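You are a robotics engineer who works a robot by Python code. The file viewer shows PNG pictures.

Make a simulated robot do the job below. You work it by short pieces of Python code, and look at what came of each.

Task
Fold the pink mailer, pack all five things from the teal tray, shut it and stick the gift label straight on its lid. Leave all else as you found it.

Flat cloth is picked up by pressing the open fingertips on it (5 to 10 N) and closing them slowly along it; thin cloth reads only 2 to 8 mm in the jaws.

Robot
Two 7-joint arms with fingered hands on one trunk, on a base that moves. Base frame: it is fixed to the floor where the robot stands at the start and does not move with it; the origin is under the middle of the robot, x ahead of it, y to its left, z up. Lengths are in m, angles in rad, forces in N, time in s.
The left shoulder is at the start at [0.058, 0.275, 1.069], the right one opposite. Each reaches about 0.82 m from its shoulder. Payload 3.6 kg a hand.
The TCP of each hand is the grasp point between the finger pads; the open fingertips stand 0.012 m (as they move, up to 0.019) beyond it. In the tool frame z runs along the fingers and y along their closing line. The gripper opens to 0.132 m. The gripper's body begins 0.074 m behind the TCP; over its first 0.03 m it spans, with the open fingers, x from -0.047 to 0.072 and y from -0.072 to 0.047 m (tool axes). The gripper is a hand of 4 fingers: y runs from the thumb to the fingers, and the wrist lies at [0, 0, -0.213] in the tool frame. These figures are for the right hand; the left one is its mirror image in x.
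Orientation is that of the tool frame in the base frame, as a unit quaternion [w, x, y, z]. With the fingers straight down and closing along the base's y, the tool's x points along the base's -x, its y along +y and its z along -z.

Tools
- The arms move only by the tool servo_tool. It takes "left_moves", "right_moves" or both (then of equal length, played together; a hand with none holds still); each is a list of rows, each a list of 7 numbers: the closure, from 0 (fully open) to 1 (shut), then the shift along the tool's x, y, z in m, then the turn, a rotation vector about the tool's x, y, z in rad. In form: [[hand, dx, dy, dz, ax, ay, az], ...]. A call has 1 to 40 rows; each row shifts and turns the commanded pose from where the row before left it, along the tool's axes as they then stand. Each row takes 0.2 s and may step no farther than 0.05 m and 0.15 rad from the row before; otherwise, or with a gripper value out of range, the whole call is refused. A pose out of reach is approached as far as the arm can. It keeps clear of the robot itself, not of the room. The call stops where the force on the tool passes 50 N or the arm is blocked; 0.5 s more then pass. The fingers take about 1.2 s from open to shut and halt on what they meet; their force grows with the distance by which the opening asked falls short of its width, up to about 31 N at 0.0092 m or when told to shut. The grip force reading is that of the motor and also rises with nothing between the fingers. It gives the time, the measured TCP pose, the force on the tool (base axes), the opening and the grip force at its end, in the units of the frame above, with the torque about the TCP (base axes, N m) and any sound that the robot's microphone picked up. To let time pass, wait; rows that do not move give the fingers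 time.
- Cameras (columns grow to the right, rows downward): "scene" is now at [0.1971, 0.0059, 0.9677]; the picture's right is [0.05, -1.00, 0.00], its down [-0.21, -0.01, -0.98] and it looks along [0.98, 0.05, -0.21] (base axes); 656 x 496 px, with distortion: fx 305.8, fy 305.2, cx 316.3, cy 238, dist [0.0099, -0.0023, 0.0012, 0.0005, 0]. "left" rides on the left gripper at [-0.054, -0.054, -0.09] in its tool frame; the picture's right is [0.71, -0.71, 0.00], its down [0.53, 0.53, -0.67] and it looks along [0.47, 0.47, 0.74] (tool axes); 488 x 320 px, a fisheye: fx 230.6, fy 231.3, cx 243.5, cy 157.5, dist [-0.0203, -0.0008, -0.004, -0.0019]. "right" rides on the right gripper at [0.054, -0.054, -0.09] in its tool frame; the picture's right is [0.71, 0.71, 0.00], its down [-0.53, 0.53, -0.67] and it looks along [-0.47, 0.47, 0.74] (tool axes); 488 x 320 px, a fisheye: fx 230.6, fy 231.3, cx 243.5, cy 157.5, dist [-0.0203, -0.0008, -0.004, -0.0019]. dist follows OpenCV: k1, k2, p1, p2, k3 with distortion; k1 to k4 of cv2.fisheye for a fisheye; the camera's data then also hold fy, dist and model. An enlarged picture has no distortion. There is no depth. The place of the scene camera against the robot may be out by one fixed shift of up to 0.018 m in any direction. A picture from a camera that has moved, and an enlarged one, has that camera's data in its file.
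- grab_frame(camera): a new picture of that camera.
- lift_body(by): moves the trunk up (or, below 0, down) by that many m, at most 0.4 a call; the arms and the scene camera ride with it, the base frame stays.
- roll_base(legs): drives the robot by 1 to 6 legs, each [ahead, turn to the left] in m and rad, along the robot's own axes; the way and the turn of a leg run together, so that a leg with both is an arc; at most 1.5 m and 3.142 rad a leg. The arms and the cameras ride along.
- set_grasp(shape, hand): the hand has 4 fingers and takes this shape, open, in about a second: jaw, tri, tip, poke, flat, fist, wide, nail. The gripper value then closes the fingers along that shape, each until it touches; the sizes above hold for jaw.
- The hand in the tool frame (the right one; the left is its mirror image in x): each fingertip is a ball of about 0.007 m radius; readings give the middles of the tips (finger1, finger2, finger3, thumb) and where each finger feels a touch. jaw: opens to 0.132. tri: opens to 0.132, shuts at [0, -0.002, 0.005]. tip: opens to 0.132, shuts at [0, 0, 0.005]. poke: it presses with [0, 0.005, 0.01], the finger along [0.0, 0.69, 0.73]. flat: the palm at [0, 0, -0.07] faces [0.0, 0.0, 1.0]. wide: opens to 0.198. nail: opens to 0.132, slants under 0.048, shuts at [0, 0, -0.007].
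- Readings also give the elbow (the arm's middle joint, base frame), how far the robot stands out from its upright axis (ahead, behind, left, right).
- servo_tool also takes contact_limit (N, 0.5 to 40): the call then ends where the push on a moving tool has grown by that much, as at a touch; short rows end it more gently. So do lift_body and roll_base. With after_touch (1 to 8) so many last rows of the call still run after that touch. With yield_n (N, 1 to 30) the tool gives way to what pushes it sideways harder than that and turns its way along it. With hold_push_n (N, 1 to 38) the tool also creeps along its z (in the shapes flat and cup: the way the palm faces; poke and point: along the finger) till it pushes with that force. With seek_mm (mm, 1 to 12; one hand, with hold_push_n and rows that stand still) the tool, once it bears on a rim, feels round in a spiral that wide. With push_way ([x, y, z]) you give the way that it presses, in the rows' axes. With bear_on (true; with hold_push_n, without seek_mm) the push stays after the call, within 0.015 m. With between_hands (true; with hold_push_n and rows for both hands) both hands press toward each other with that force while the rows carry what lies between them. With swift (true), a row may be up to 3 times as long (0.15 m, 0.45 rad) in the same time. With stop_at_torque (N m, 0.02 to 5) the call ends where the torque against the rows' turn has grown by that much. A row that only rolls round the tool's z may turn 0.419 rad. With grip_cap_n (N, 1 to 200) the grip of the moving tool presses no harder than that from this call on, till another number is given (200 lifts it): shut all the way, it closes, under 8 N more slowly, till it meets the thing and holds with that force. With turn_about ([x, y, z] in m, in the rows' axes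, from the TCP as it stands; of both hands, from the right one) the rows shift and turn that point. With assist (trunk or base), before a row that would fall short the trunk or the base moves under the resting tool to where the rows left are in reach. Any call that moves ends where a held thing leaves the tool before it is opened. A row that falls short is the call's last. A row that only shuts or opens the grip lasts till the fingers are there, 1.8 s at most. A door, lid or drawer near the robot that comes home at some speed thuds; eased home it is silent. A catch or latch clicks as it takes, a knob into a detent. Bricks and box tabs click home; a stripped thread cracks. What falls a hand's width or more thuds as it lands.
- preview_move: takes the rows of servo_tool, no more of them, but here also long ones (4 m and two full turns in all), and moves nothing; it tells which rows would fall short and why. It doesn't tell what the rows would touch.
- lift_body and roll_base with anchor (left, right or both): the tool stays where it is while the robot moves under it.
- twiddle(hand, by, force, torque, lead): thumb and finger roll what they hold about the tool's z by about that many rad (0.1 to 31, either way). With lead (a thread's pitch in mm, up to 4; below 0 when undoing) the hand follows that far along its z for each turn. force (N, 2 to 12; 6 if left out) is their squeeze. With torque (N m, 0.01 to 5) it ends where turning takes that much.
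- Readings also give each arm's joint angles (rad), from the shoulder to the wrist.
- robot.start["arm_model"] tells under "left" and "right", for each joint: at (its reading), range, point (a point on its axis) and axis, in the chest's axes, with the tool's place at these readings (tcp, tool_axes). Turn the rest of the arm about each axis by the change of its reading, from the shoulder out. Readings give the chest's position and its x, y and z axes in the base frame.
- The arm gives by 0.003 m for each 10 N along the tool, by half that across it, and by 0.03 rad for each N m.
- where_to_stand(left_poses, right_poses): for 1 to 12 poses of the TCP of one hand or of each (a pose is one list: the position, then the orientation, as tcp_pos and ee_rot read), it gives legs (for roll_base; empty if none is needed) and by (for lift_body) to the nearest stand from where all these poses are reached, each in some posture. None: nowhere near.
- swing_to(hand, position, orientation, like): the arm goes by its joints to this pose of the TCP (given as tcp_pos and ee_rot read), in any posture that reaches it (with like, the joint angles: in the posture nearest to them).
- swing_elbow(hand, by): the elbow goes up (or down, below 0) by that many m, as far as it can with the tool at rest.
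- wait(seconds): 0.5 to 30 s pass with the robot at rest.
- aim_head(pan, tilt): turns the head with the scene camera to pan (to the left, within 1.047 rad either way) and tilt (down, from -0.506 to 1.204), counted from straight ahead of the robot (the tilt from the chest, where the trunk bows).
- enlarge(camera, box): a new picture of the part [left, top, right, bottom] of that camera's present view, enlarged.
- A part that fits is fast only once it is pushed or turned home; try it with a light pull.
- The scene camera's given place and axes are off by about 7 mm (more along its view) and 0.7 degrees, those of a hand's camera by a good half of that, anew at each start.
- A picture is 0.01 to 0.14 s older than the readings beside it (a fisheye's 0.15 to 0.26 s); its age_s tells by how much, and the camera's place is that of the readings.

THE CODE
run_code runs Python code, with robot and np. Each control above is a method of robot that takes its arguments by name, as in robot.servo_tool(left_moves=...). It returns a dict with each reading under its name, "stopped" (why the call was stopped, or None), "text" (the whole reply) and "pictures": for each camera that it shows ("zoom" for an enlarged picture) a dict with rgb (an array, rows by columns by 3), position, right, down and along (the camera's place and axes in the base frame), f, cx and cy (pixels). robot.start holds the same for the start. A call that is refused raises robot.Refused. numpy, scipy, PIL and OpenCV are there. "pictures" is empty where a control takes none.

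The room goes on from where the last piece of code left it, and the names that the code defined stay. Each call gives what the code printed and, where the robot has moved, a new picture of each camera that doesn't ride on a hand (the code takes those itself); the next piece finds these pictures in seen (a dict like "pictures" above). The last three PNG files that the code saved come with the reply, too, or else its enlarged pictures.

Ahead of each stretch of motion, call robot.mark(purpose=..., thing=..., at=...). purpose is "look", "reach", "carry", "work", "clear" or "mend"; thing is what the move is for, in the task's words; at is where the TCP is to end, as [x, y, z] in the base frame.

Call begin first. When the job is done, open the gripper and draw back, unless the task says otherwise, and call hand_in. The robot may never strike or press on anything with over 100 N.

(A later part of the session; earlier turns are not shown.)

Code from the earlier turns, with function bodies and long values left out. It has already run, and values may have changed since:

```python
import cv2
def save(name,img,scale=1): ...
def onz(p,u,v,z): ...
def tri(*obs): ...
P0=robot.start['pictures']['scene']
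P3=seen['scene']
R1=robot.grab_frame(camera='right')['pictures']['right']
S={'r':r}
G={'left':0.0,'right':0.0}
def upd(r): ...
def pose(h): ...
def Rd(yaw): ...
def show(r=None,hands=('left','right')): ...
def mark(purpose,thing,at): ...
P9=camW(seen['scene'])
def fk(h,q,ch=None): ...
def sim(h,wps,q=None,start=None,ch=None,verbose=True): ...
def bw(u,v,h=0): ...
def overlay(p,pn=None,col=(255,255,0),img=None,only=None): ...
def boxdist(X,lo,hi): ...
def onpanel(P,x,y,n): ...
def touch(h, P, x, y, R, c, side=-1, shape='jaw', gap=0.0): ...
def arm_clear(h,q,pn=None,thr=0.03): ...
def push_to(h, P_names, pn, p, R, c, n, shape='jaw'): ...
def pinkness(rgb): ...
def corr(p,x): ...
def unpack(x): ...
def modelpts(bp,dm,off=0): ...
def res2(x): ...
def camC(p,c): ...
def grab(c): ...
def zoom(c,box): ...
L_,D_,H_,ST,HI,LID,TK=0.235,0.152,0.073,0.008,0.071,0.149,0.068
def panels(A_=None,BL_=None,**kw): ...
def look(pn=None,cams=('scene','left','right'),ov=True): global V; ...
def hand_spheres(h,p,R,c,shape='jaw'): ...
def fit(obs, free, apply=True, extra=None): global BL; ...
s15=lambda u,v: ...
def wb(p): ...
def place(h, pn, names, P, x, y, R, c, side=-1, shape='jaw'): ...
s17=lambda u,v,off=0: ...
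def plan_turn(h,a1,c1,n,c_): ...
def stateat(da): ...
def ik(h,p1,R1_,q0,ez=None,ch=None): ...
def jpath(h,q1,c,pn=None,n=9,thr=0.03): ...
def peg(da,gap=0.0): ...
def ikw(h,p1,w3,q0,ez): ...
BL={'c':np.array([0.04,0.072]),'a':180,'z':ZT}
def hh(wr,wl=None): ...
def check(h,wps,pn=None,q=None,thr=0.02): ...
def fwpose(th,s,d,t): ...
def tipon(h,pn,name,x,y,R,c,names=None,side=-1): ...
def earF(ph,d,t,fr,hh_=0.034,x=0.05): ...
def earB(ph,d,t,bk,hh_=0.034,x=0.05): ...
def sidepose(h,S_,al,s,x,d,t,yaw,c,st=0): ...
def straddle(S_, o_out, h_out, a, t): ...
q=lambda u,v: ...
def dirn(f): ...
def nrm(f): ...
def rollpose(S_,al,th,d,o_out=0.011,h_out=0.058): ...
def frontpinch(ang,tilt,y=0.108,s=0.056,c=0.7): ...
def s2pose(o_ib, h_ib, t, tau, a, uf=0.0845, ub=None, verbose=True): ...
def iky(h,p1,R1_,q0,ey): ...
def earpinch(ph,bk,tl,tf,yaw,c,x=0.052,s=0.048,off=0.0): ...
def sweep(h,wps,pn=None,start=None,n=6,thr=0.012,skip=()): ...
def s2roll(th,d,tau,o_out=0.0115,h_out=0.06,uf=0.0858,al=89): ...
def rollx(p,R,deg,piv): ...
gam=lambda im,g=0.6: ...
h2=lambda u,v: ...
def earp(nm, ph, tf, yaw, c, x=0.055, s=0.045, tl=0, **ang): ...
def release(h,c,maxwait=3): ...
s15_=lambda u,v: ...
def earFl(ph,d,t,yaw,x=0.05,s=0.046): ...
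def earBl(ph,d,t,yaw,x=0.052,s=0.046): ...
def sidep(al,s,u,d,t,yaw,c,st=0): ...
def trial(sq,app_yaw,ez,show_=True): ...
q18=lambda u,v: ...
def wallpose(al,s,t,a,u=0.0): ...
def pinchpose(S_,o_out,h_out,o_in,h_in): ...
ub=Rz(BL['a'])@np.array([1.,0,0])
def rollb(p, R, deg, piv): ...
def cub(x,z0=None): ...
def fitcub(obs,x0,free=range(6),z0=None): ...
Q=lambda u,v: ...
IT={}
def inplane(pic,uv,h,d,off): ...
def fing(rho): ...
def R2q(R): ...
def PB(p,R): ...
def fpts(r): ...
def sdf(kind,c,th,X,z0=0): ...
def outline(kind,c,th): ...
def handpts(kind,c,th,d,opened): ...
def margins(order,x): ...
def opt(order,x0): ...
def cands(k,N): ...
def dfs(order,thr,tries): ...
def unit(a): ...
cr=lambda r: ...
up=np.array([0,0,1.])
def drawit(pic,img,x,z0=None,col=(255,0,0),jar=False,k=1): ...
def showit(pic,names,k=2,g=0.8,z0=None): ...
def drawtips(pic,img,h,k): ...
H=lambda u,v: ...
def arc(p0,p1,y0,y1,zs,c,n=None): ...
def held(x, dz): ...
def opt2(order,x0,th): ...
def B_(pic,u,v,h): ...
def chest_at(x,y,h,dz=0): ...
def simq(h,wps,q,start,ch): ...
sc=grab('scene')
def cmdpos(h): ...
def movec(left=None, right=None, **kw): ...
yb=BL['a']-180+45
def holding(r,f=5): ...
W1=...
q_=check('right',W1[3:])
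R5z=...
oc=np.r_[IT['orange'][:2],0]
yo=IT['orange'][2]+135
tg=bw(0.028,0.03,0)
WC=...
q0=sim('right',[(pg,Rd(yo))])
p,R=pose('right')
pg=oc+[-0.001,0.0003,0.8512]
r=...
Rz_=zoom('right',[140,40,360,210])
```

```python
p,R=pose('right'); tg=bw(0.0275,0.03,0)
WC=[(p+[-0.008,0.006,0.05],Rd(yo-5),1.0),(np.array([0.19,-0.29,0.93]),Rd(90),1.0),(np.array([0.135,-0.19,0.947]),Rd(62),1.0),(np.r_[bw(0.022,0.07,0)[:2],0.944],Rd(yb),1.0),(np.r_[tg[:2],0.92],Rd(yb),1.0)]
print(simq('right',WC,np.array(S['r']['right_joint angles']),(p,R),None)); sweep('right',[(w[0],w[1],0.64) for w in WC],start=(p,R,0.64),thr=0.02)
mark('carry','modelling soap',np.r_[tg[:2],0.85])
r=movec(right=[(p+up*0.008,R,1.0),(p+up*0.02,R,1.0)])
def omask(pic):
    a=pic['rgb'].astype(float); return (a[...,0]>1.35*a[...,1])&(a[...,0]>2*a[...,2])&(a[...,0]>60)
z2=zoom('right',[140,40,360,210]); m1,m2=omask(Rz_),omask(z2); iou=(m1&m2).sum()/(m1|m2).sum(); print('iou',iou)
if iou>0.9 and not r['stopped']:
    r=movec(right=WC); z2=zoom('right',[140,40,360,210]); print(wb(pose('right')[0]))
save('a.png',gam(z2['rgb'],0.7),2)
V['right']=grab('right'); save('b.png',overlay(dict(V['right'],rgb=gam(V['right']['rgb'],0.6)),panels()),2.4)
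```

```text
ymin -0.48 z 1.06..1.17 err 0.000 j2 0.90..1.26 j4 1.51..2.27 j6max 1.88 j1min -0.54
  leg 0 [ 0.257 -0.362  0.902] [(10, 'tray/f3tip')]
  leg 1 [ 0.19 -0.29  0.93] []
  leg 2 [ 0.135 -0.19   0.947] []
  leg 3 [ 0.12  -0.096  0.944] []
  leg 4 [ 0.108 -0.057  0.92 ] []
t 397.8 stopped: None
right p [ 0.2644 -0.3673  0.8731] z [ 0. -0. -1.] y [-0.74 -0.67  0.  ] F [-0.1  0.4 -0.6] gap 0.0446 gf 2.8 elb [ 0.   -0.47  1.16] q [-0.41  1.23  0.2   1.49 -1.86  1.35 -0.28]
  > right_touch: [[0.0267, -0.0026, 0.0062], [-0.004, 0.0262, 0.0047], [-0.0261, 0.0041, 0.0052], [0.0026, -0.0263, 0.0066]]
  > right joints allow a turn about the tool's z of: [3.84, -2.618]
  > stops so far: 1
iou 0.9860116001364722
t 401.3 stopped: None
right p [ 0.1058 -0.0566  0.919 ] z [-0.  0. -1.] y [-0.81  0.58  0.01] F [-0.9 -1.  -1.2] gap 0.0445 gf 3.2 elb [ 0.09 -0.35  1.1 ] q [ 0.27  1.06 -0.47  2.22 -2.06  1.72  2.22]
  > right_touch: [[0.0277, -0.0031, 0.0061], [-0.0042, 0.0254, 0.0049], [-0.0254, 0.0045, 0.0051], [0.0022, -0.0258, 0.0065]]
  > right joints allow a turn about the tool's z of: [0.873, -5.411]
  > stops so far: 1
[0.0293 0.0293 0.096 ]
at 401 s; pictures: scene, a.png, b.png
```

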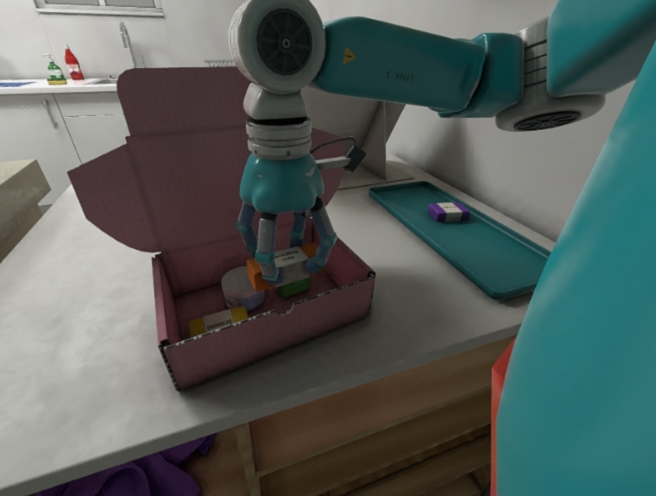

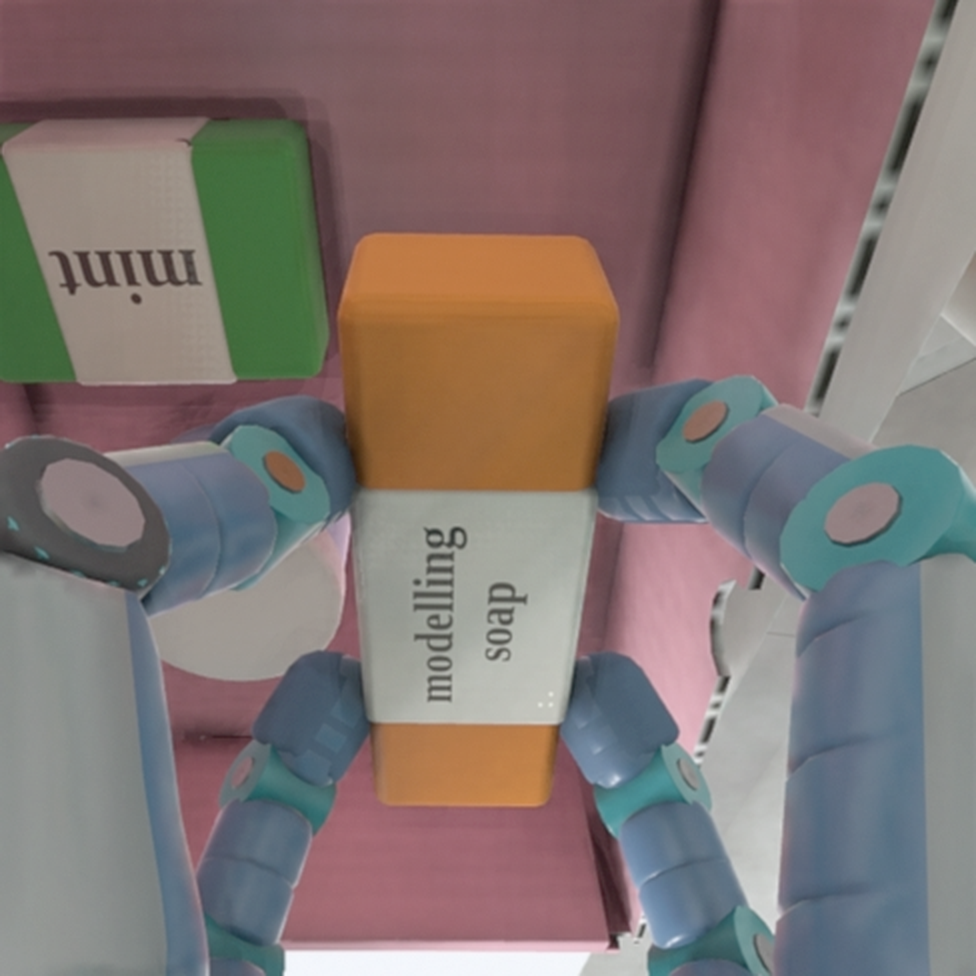

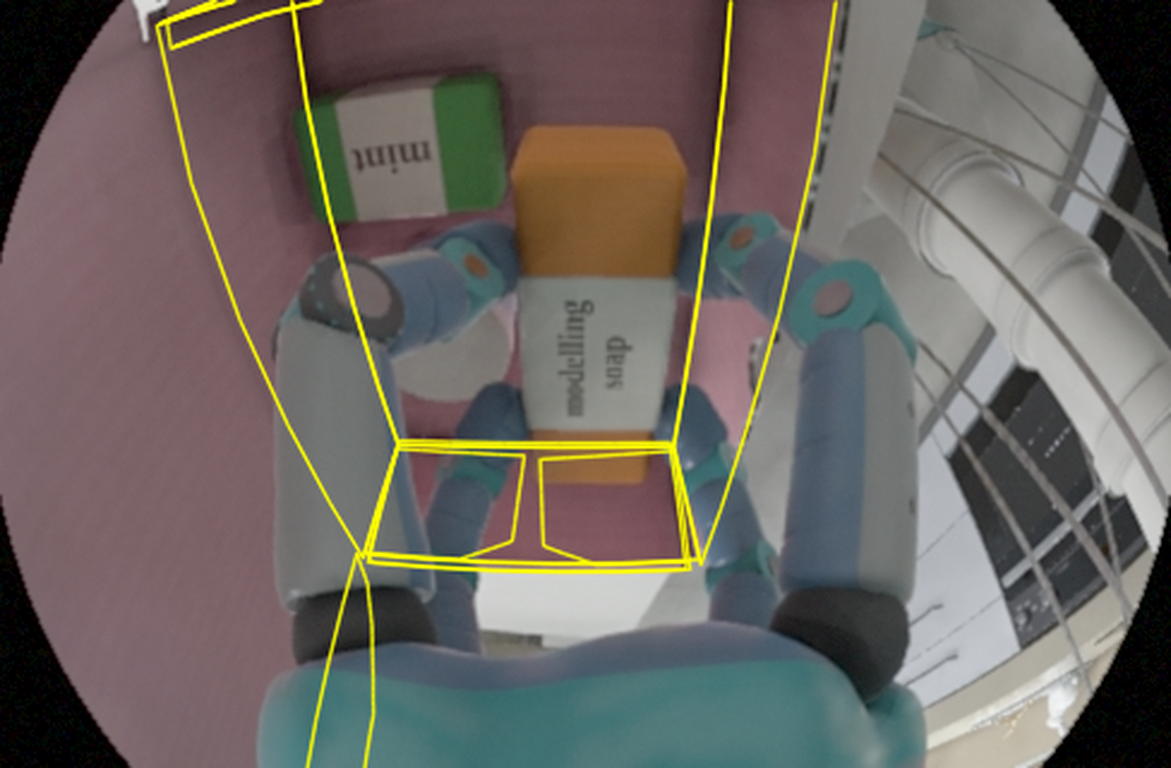

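```python
print('mint front',B_(z2,308,140,0.02),B_(z2,326,378,0.02),'front floor',B_(z2,690,170,0),'front top',B_(z2,885,150,0.073),B_(z2,815,385,0.073))
tg=bw(0.029,0.030,0)
r=movec(right=[(np.r_[tg[:2],0.895],Rd(yb),1.0),(np.r_[tg[:2],0.872],Rd(yb),1.0)],quiet=True)
if not r['stopped'] and np.linalg.norm(r['right_ft_force'])<2.5:
    r=movec(right=[(np.r_[tg[:2],0.8485],Rd(yb),1.0,6)],contact_limit=1.6); print(wb(pose('right')[0]))
look(cams=('right',),ov=False)
```

```text
mint front [0.0015 0.0736 0.02  ] [0.0003 0.0285 0.02  ] front floor [0.0766 0.0643 0.    ] front top [0.0819 0.0835 0.073 ] [0.0824 0.0521 0.073 ]
t 403.6 stopped: stopped in row 5 (right hand): the force on the tool changed by as much as was asked; the commanded pose now lies on the row's line, as far along as the tool got
right p [ 0.1062 -0.057   0.8577] z [ 0. -0. -1.] y [-0.81  0.58 -0.  ] F [-0.7 -1.1 -1.1] gap 0.0448 gf 3.2 elb [ 0.07 -0.34  1.08] q [ 0.21  1.   -0.56  2.11 -2.21  1.6   2.16]
  > right_touch: [[0.0271, -0.0029, 0.0043], [-0.0035, 0.0255, 0.0059], [-0.0257, 0.004, 0.0056], [0.0028, -0.026, 0.0063]]
  > right joints allow a turn about the tool's z of: [1.222, -5.411]
  > stops so far: 1
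  > stopped in row 5 (right hand): the force on the tool changed by as much as was asked; the commanded pose now lies on the row's line, as far along as the tool got
[0.029  0.0298 0.0347]
at 404 s; pictures: scene, b.png
```

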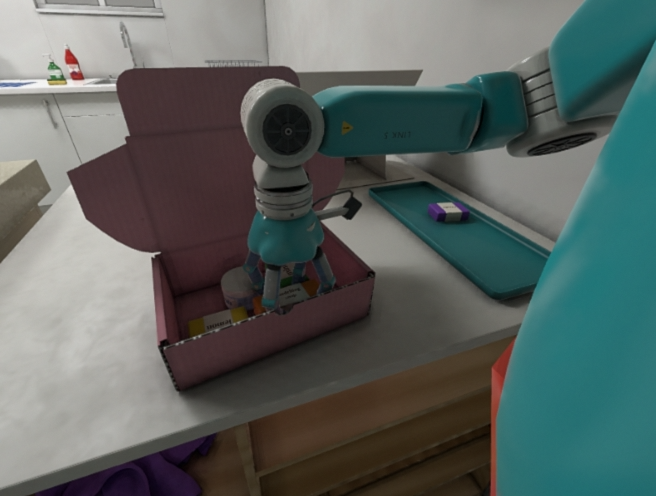

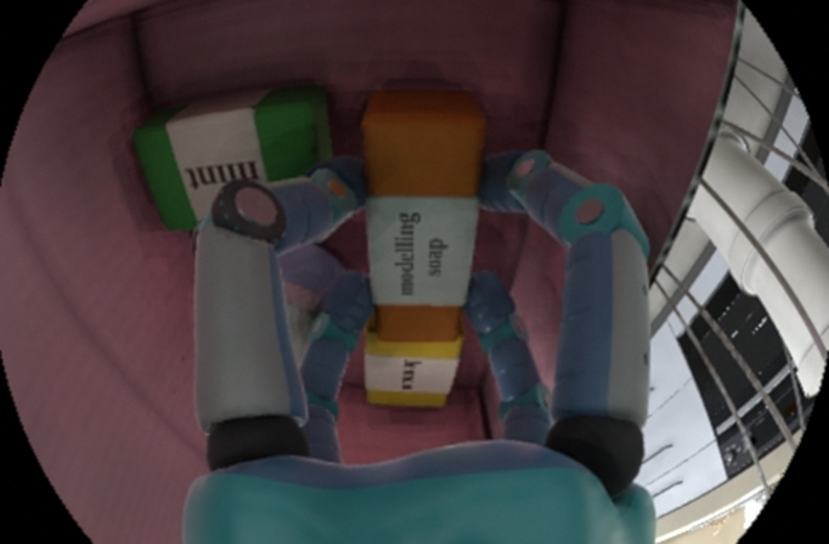

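```python
tg=bw(0.030,0.030,0)
r=movec(right=[(np.r_[tg[:2],0.8500],Rd(yb),1.0,2)]+[(np.r_[tg[:2],0.8500],Rd(yb),1.0,2)],contact_limit=4.0); print(wb(pose('right')[0]),r.get('right_mean force'))
look(cams=('right',),ov=False)
```

```text
t 404.9 stopped: None
right p [ 0.1034 -0.0585  0.8496] z [-0.01  0.   -1.  ] y [-0.81  0.58  0.01] F [-0.1  0.3 -0.1] gap 0.0448 gf 2.4 elb [ 0.06 -0.35  1.08] q [ 0.2   1.   -0.57  2.1  -2.22  1.58  2.15]
  > right_touch: [[0.0263, -0.0031, 0.0047], [-0.0043, 0.0252, 0.0048], [-0.0257, 0.0035, 0.0052], [0.0033, -0.026, 0.0049]]
  > right joints allow a turn about the tool's z of: [1.396, -5.411]
  > stops so far: 1
[0.032  0.0308 0.0266] [-0.02, 0.11, -0.1]
at 405 s; pictures: scene, b.png
```

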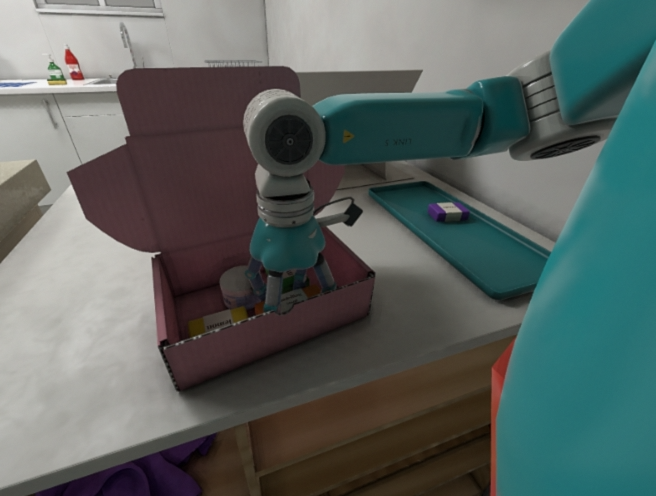

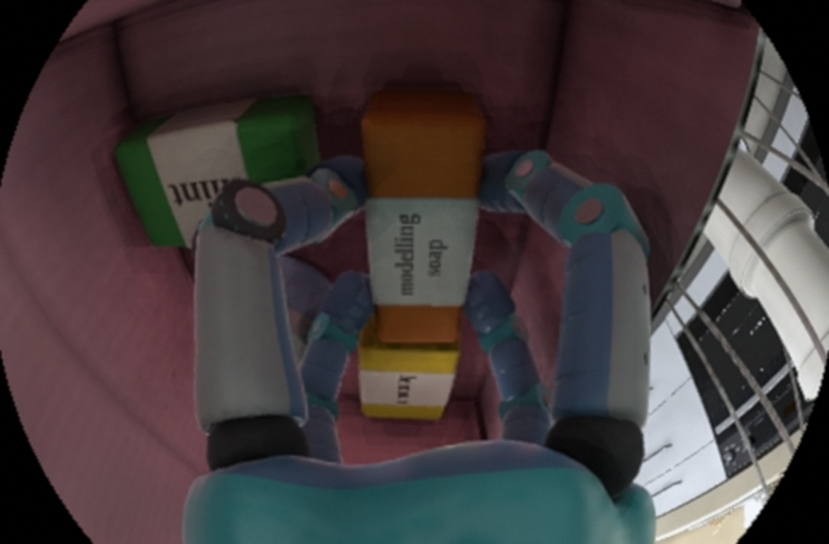

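```python
def release2(h,c,maxwait=4):
    r=upd(robot.servo_tool(**{h+'_moves':[[c,0,0,0,0,0,0]]*3})); G[h]=c; want=0.073-0.066*c
    for i in range(maxwait):
        rad=np.hypot(*np.array(r[h+'_fingertips'])[:,:2].T)
        if rad.min()>want-0.0025 and r[h+'_finger_force']<1.0: break
        r=upd(robot.wait(seconds=0.5))
    print('released',h,np.hypot(*np.array(r[h+'_fingertips'])[:,:2].T).round(3),'want %.3f'%want,'gf',r[h+'_finger_force'],'waits',i,r['stopped'],r.get(h+'_touch')); return r
p,R=pose('right'); mark('clear','modelling soap',p+up*0.07)
r=release2('right',cr(0.0355)); p,R=pose('right')
IT['lav'][:2]=[0.281,-0.440]; it=IT['lav']; lc=np.r_[it[:2],0]-0.008*unit(it[2]); yl=it[2]+45
W1=[(p+up*0.025,R,G['right']),(p+up*0.058,R,G['right']),(np.r_[bw(0.025,0.075,0)[:2],0.93],Rd(55),0.55),(np.array([0.135,-0.2,0.932]),Rd(60),0.5),(np.array([0.195,-0.31,0.918]),Rd(86),0.43),(np.array([0.255,-0.41,0.90]),Rd(115),0.36),(lc+[0,0,0.888],Rd(yl),cr(0.051))]
sweep('right',W1,thr=0.012); print(simq('right',W1+[(lc+[0,0,0.846],Rd(yl))],np.array(S['r']['right_joint angles']),(p,R),None))
```

```text
released right [0.035 0.035 0.039 0.035] want 0.035 gf 0.0 waits 0 None None
  leg 0 [ 0.103 -0.059  0.875] [(2, 'front+/f2')]
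  leg 1 [ 0.103 -0.059  0.908] [(8, 'front+/f2')]
  leg 2 [ 0.117 -0.101  0.93 ] []
  leg 3 [ 0.135 -0.2    0.932] []
  leg 4 [ 0.195 -0.31   0.918] []
  leg 5 [ 0.255 -0.41   0.9  ] []
  leg 6 [ 0.28  -0.448  0.888] []
ymin -0.49 z 1.09..1.25 err 0.000 j2 1.02..1.52 j4 1.16..2.27 j6max 1.69 j1min -0.78
at 407 s; pictures: scene
```

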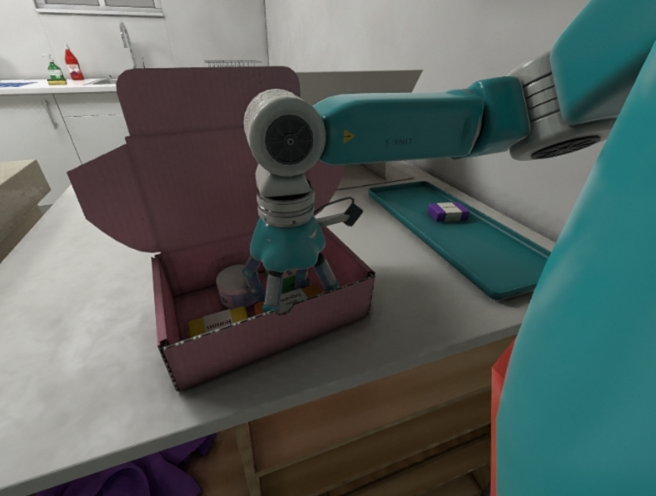

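```python
mark('reach','lavender soap',lc+[0,0,0.846])
r=movec(right=W1)
R6z=zoom('right',[140,20,360,190]); save('a.png',showit(R6z,['lav']))
ZB=zoom('scene',[140,210,390,400]); save('b.png',gam(ZB['rgb'],0.65),1.6)
```

```text
t 410.5 stopped: None
right p [ 0.2805 -0.4478  0.8856] z [ 0.    0.01 -1.  ] y [-0.82 -0.58 -0.01] F [ 0.3 -0.2  0.3] gap 0.0883 gf 0.1 elb [ 0.01 -0.47  1.21] q [-0.5   1.39  0.13  1.25 -1.57  1.19 -0.42]
  > right joints allow a turn about the tool's z of: [3.316, -2.443]
  > stops so far: 1
at 411 s; pictures: scene, a.png, b.png
```

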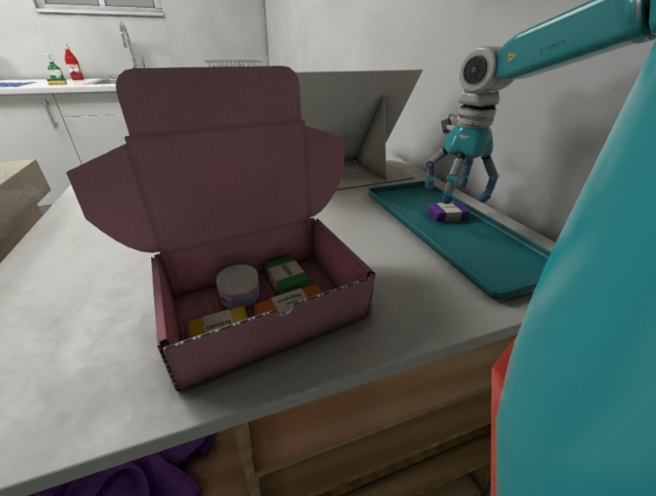

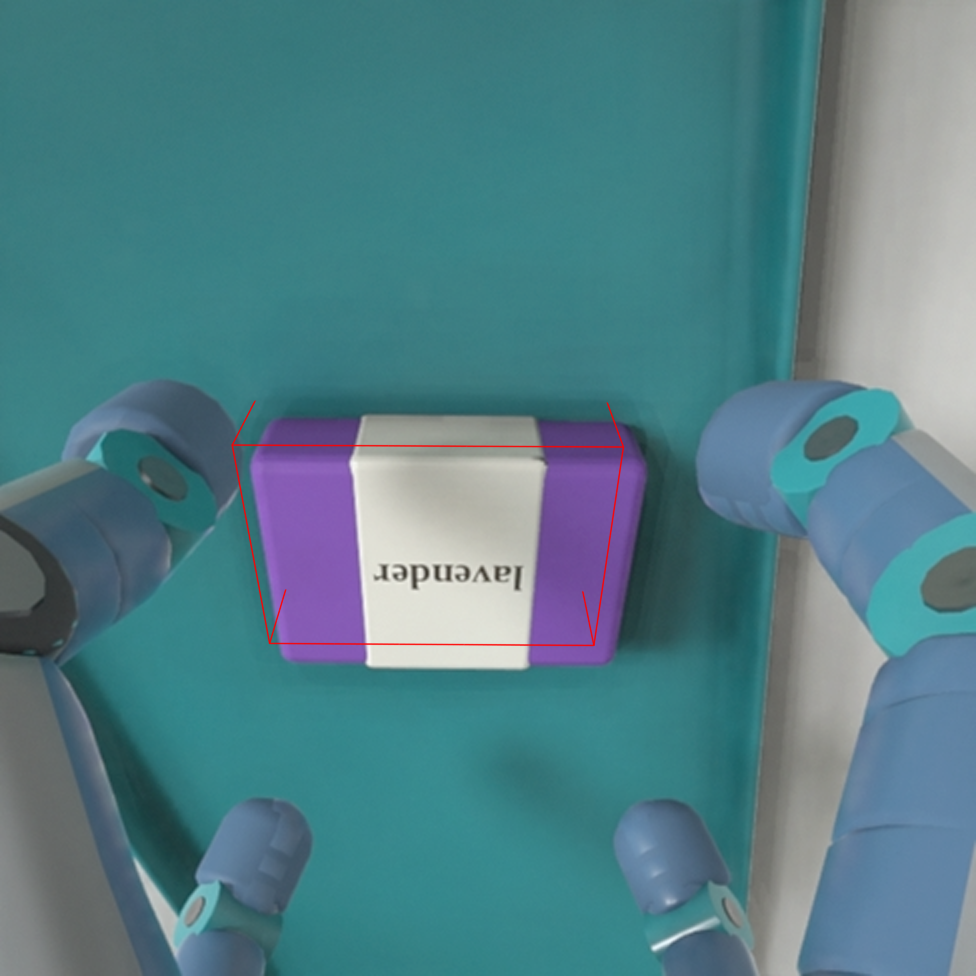

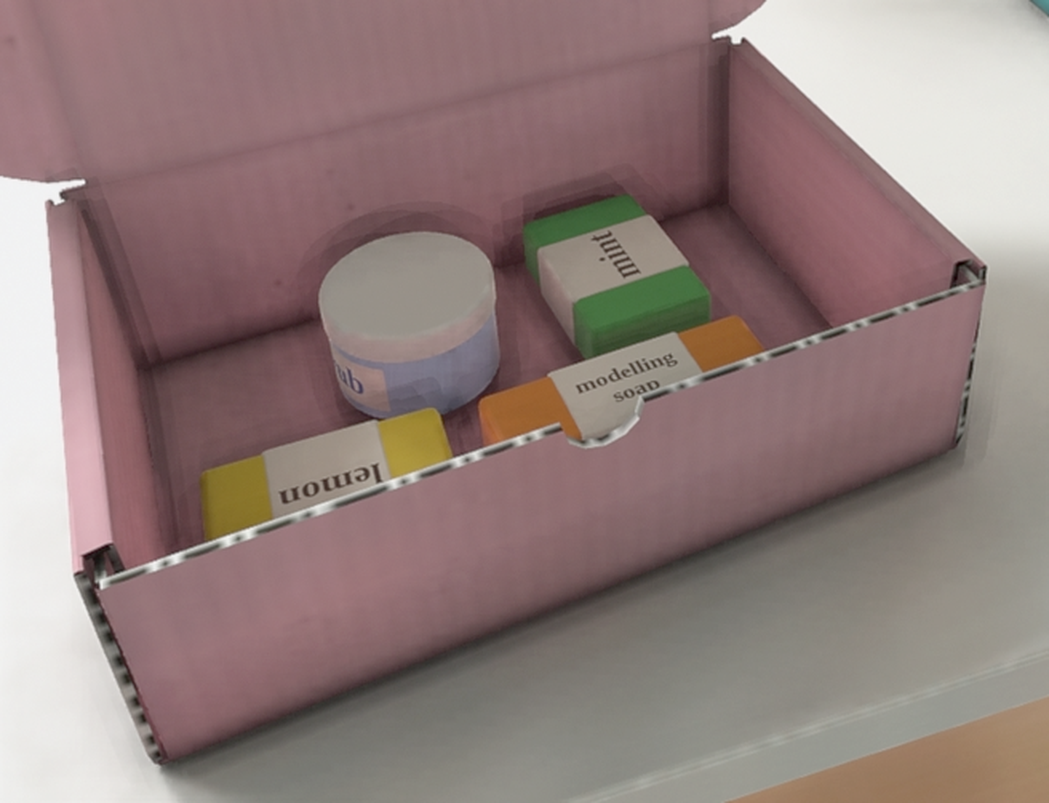

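```python
IT['lav']=fitcub([(R6z,(1,-1,1),H(250,460)),(R6z,(-1,-1,1),H(650,462)),(R6z,(-1,1,1),H(612,665)),(R6z,(1,1,1),H(283,662)),(R6z,(1,-1,0),H(272,418)),(R6z,(-1,-1,0),H(630,421))],IT['lav'],z0=0.826)
it=IT['lav']; lc=np.r_[it[:2],0]-0.007*unit(it[2]); yl=it[2]+45; pg=lc+[0,0,0.8442]
tg=bw(-0.02,0.05,0)
WC=[(pg+up*0.022,Rd(yl),1.0),(pg+[-0.008,0.012,0.05],Rd(yl-5),1.0),(np.array([0.2,-0.32,0.925]),Rd(88),1.0),(np.array([0.138,-0.19,0.942]),Rd(60),1.0),(np.r_[bw(-0.005,0.075,0)[:2],0.938],Rd(yb),1.0),(np.r_[tg[:2],0.918],Rd(yb),1.0)]
p,R=pose('right')
for ez in(None,1.17,1.15):
    qe=sim('right',[(pg,Rd(yl))],q=None if ez is None else ik('right',p,R,np.array(S['r']['right_joint angles']),ez=ez)[0],verbose=False)
    print(ez,fk('right',qe)[2][3].round(2),simq('right',WC,qe,(pg,Rd(yl)),None))
r=movec(right=[(pg+up*0.02,Rd(yl),cr(0.048)),(pg+up*0.005,Rd(yl),cr(0.0475)),(pg,Rd(yl),cr(0.0475))])
if not r['stopped'] and abs(r['right_ft_force'][2])<2 and not r.get('right_touch'):
    r=upd(robot.servo_tool(right_moves=[[1.0,0,0,0,0,0,0]]*3,grip_cap_n=9)); G['right']=1.0
    if not r['right_finger_force']>5: r=upd(robot.wait(seconds=0.5))
    show(r,('right',)); print(r['right_fingertips'])
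Rz_=zoom('right',[140,60,350,220]); save('a.png',showit(Rz_,['lav']))
```

```text
[ 0.2762 -0.4431 80.168   0.0705  0.0448  0.0197] res [0.2 1.1 0.3 0.8 1.1 0.6]
None [ 0.01 -0.46  1.18] ymin -0.49 z 1.14..1.27 err 0.000 j2 1.18..1.61 j4 1.22..2.24 j6max 1.58 j1min -0.82
1.17 [ 0.   -0.46  1.15] ymin -0.49 z 1.09..1.18 err 0.000 j2 0.99..1.26 j4 1.22..2.25 j6max 1.80 j1min -0.63
1.15 [-0.01 -0.46  1.13] ymin -0.48 z 1.05..1.15 err 0.000 j2 0.84..1.18 j4 1.22..2.25 j6max 1.96 j1min -0.55
t 411.6 stopped: None
right p [ 0.2751 -0.4495  0.8441] z [ 0.01 -0.01 -1.  ] y [-0.82 -0.58 -0.  ] F [-0.5  0.4 -0.9] gap 0.081 gf 0.0 elb [ 0.01 -0.47  1.18] q [-0.41  1.32  0.02  1.19 -1.64  1.14 -0.44]
  > right joints allow a turn about the tool's z of: [3.491, -2.443]
  > stops so far: 1
t 413.1 stopped: None
right p [ 0.275  -0.4496  0.8439] z [ 0. -0. -1.] y [-0.82 -0.58 -0.  ] F [-0.  -0.9  0.2] gap 0.0629 gf 8.8 elb [ 0.01 -0.47  1.18] q [-0.41  1.32  0.02  1.19 -1.64  1.14 -0.44]
  > right_touch: [[0.0348, 0.0027, 0.0054], [0.0026, 0.0348, 0.0044], [-0.0342, -0.0032, 0.0053], [-0.0027, -0.0347, 0.0046]]
  > right joints allow a turn about the tool's z of: [3.491, -2.443]
  > stops so far: 1
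[[0.0387, -0.0002, 0.0047], [-0.0001, 0.0382, 0.0056], [-0.037, 0.0008, 0.0054], [-0.0002, -0.0373, 0.0055]]
at 413 s; pictures: scene, a.png
```

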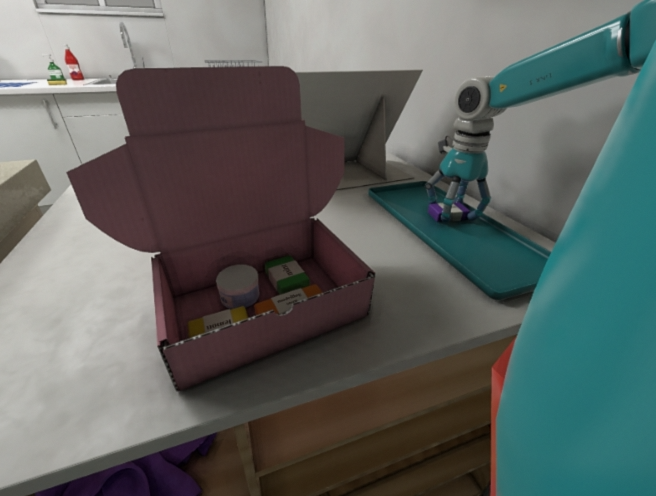

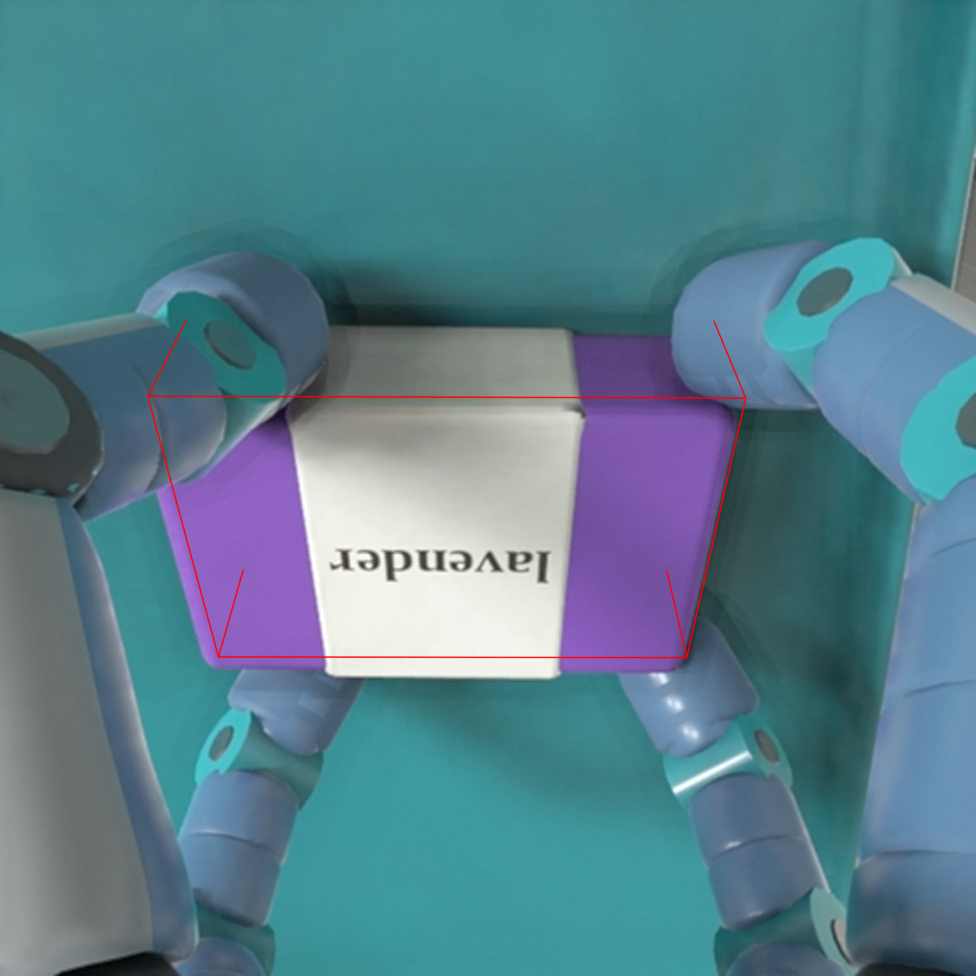

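```python
tg=bw(-0.023,0.049,0); mark('carry','lavender soap',np.r_[tg[:2],0.862])
WC[-1]=(np.r_[bw(-0.019,0.05,0)[:2],0.918],Rd(yb),1.0)
r=movec(right=WC+[(np.r_[tg[:2],0.89],Rd(yb),1.0),(np.r_[tg[:2],0.873],Rd(yb),1.0)]); print(wb(pose('right')[0]))
look(cams=('right',),ov=False); save('b.png',gam(V['right']['rgb'],0.6),2.2)
```

```text
t 417.0 stopped: None
right p [ 0.1624 -0.0679  0.8723] z [-0.01 -0.   -1.  ] y [-0.81  0.58  0.  ] F [ 0.   0.  -0.4] gap 0.0623 gf 9.0 elb [ 0.09 -0.35  1.11] q [ 0.29  1.1  -0.55  1.97 -2.07  1.53  2.04]
  > right_touch: [[0.0351, 0.0036, 0.0044], [0.0034, 0.0348, 0.0041], [-0.0344, -0.0036, 0.005], [-0.0031, -0.0354, 0.005]]
  > right joints allow a turn about the tool's z of: [1.396, -5.236]
  > stops so far: 1
[-0.0247  0.0497  0.0493]
at 417 s; pictures: scene, b.png
```

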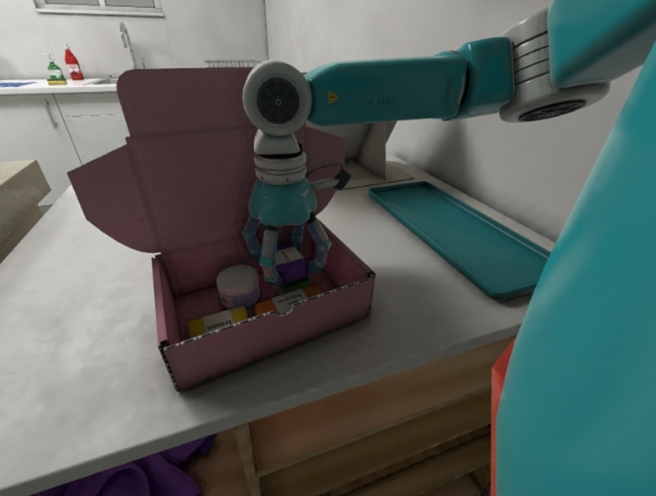

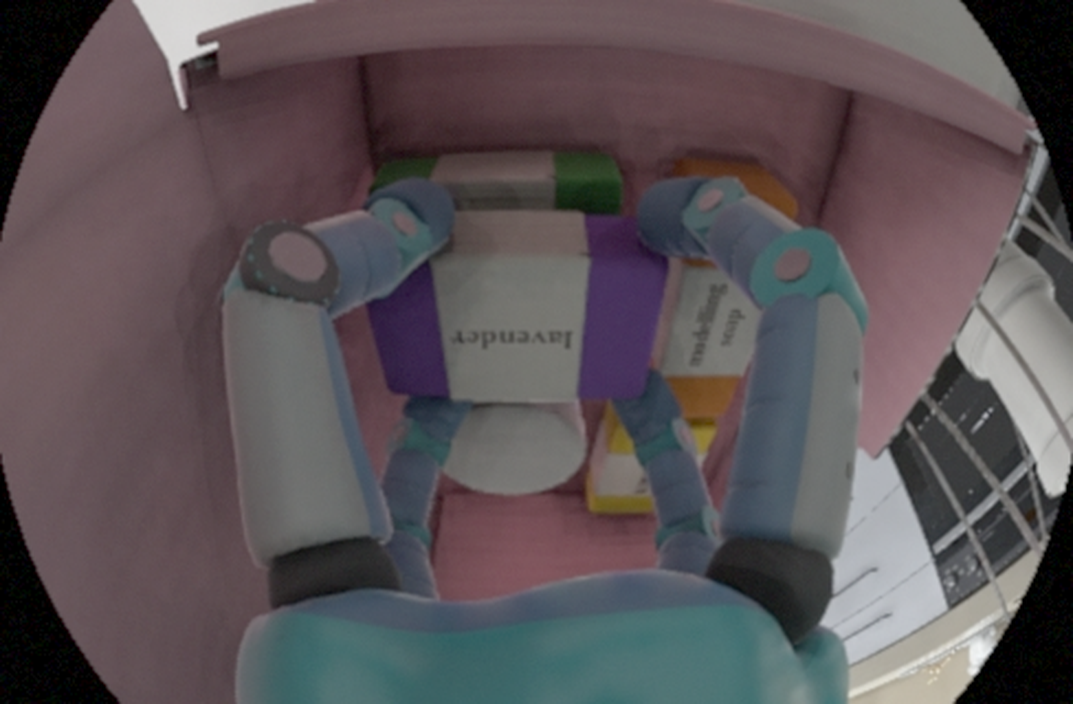

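```python
r=movec(right=[(np.r_[tg[:2],0.857],Rd(yb),1.0,6)],contact_limit=2.5); p,R=pose('right'); print(wb(p))
if p[2]<0.8645:
    mark('clear','lavender soap',p+up*0.08)
    r=release2('right',cr(0.043))
Lz=zoom('scene',[50,50,390,300]); save('a.png',overlay(dict(Lz,rgb=gam(Lz['rgb'],0.7)),panels()),1.6)
print(D_,L_,H_,LID,TK,ST,HI,BL)
```

```text
t 418.6 stopped: stopped in row 6 (right hand): the force on the tool changed by as much as was asked; the commanded pose now lies on the row's line, as far along as the tool got
right p [ 0.1595 -0.0678  0.8635] z [ 0. -0. -1.] y [-0.81  0.58 -0.  ] F [ 0.5 -0.3  0.2] gap 0.0623 gf 9.1 elb [ 0.09 -0.35  1.11] q [ 0.27  1.09 -0.56  1.97 -2.1   1.51  2.04]
  > right_touch: [[0.0351, 0.0021, 0.0051], [0.0021, 0.0349, 0.005], [-0.0344, -0.0038, 0.0044], [-0.0033, -0.0354, 0.0053]]
  > right joints allow a turn about the tool's z of: [1.396, -5.236]
  > stops so far: 1
  > stopped in row 6 (right hand): the force on the tool changed by as much as was asked; the commanded pose now lies on the row's line, as far along as the tool got
[-0.0218  0.0492  0.0405]
released right [0.042 0.042 0.042 0.041] want 0.043 gf 0.1 waits 0 None None
0.152 0.235 0.073 0.149 0.068 0.008 0.071 {'c': array([ 0.1299, -0.0229]), 'a': np.float64(189.3629481009565), 'z': 0.823}
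at 420 s; pictures: scene, a.png
```

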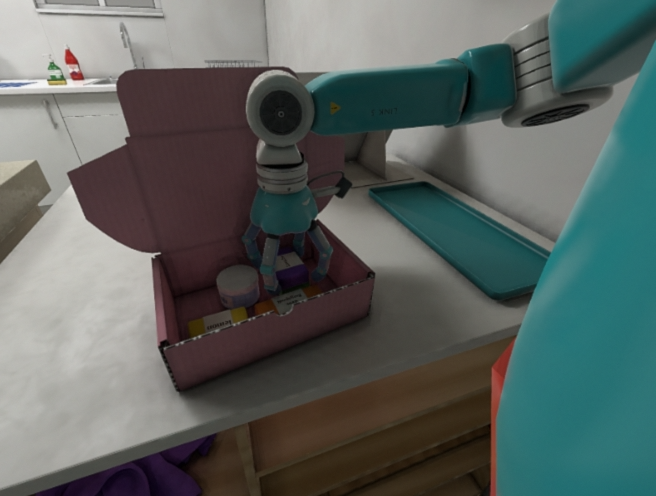

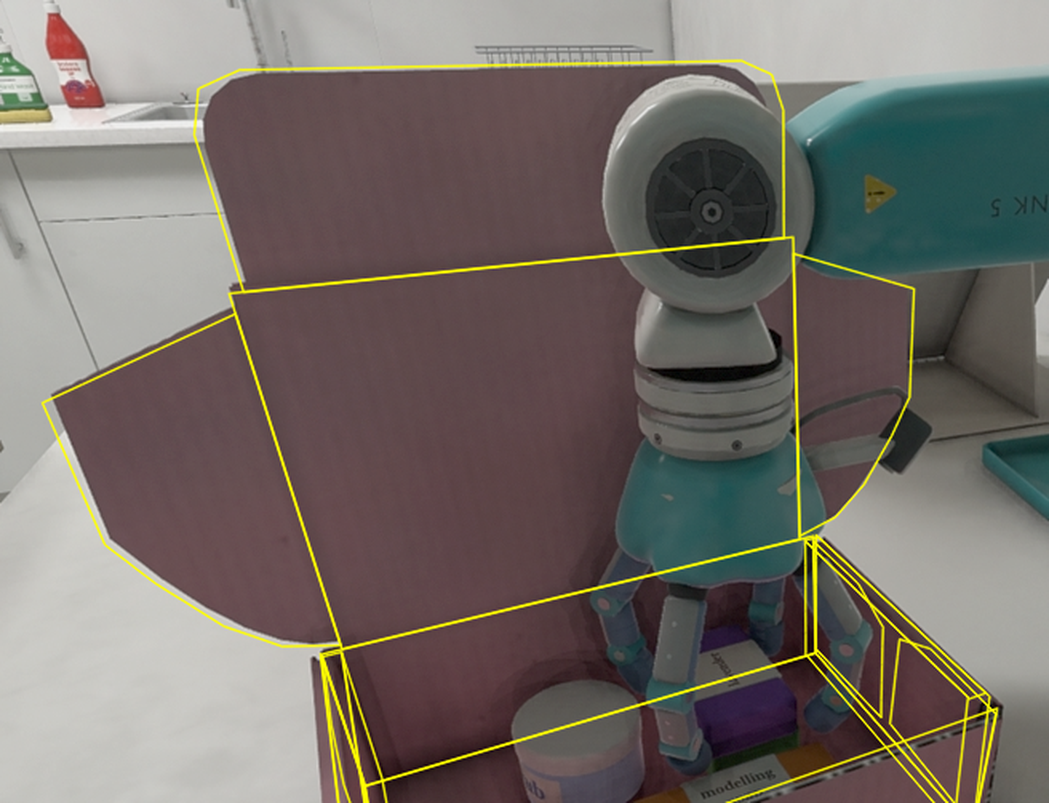

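```python
found=[]
def scan(n,o,d=0):
    if isinstance(o,dict) and 'rgb' in o and 'position' in o: found.append((n,o))
    elif isinstance(o,dict) and d<2:
        for k,v in list(o.items()): scan(n+'['+repr(k)+']',v,d+1)
    elif isinstance(o,(list,tuple)) and d<2 and len(o)<30:
        for k,v in enumerate(o): scan(n+'[%d]'%k,v,d+1)
for n,o in list(globals().items()):
    if not n.startswith('__') and n not in('found','seen'): scan(n,o)
uniq={}
for n,o in found: uniq.setdefault(id(o['rgb']),(n,o))
th=[];names=[]
for n,o in uniq.values():
    if abs(o['position'][2]-0.97)<0.25 and abs(o['position'][0]-0.2)<0.25 and o['along'][0]>0.6 and o['rgb'].shape[1]==656:
        t=cv2.resize(o['rgb'],(246,186)); cv2.putText(t,n[:22],(3,14),cv2.FONT_HERSHEY_SIMPLEX,0.5,(255,255,0),1); th.append(t); names.append(n)
print(len(uniq),names)
while len(th)%5: th.append(np.zeros_like(th[0]))
save('a.png',np.vstack([np.hstack(th[i:i+5]) for i in range(0,len(th),5)]))
import os; print([f for f in os.listdir('.') if f.endswith('png')])
```

```text
68 ['P0', 'P3']
['a.png', 'c.png', 'b.png']
at 420 s; pictures: a.png
```

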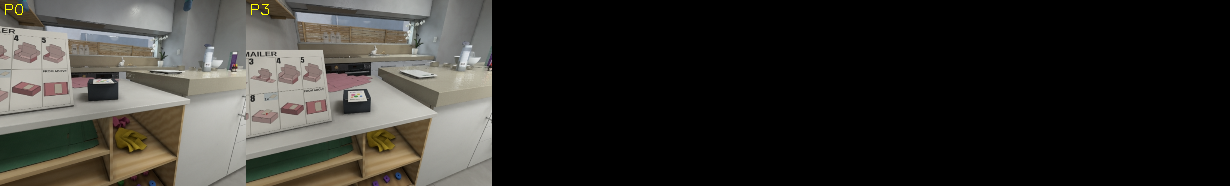

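```python
th=[]
for n,o in uniq.values():
    t=cv2.resize(o['rgb'],(160,120)); cv2.putText(t,n[:18],(3,14),cv2.FONT_HERSHEY_SIMPLEX,0.45,(255,255,0),1); th.append(t)
while len(th)%9: th.append(np.zeros_like(th[0]))
save('a.png',np.vstack([np.hstack(th[i:i+9]) for i in range(0,len(th),9)]))
save('b.png',P3['rgb'][120:360,0:380],3.4)
```

```text
at 420 s; pictures: a.png, b.png
```

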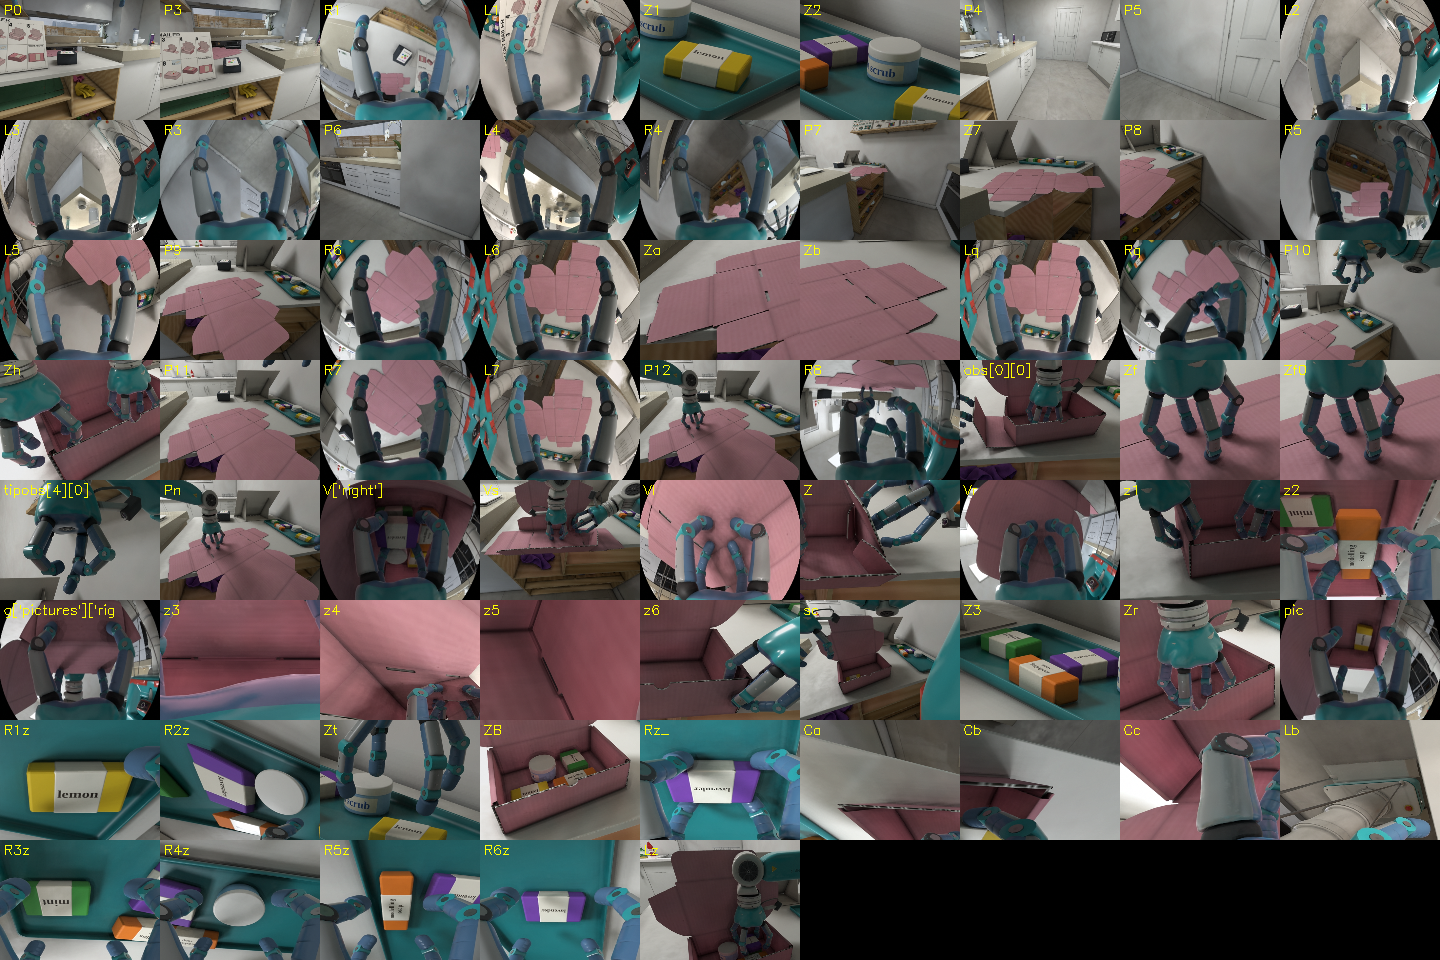

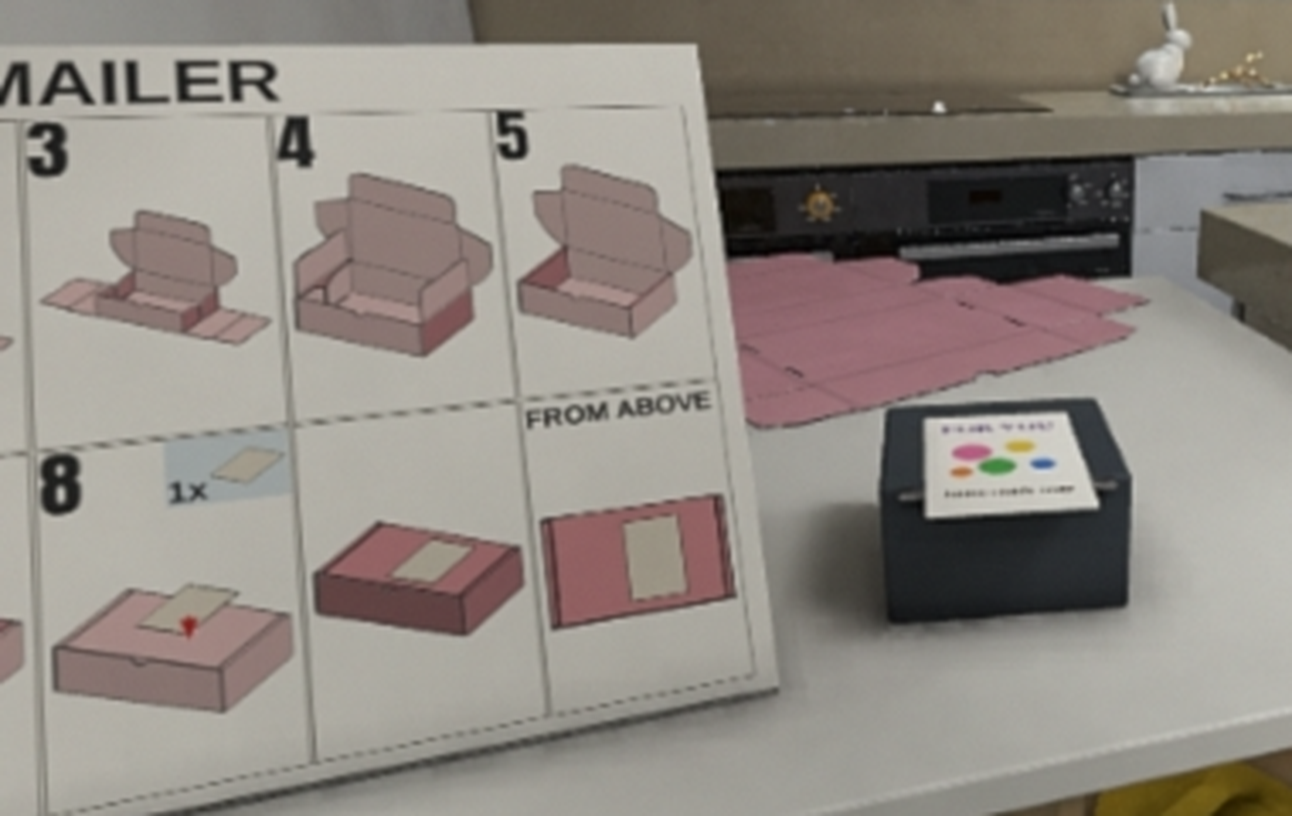

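```python
print({k:np.round(v,3) for k,v in R1.items() if k in('position','along')}, P3['position'],P0['position'],P9['position'])
save('a.png',R1['rgb'][90:200,200:330],8)
save('b.png',P9['rgb'][60:130,220:340],8)
save('c.png',P0['rgb'][195:280,220:330],9)
```

```text
{'position': array([ 0.405, -0.208,  1.347]), 'along': array([ 0.473,  0.472, -0.744])} [0.1937 0.0115 1.1055] [0.1971 0.0059 0.9677] [-0.2492 -0.0232  1.0714]
at 420 s; pictures: a.png, b.png, c.png
```

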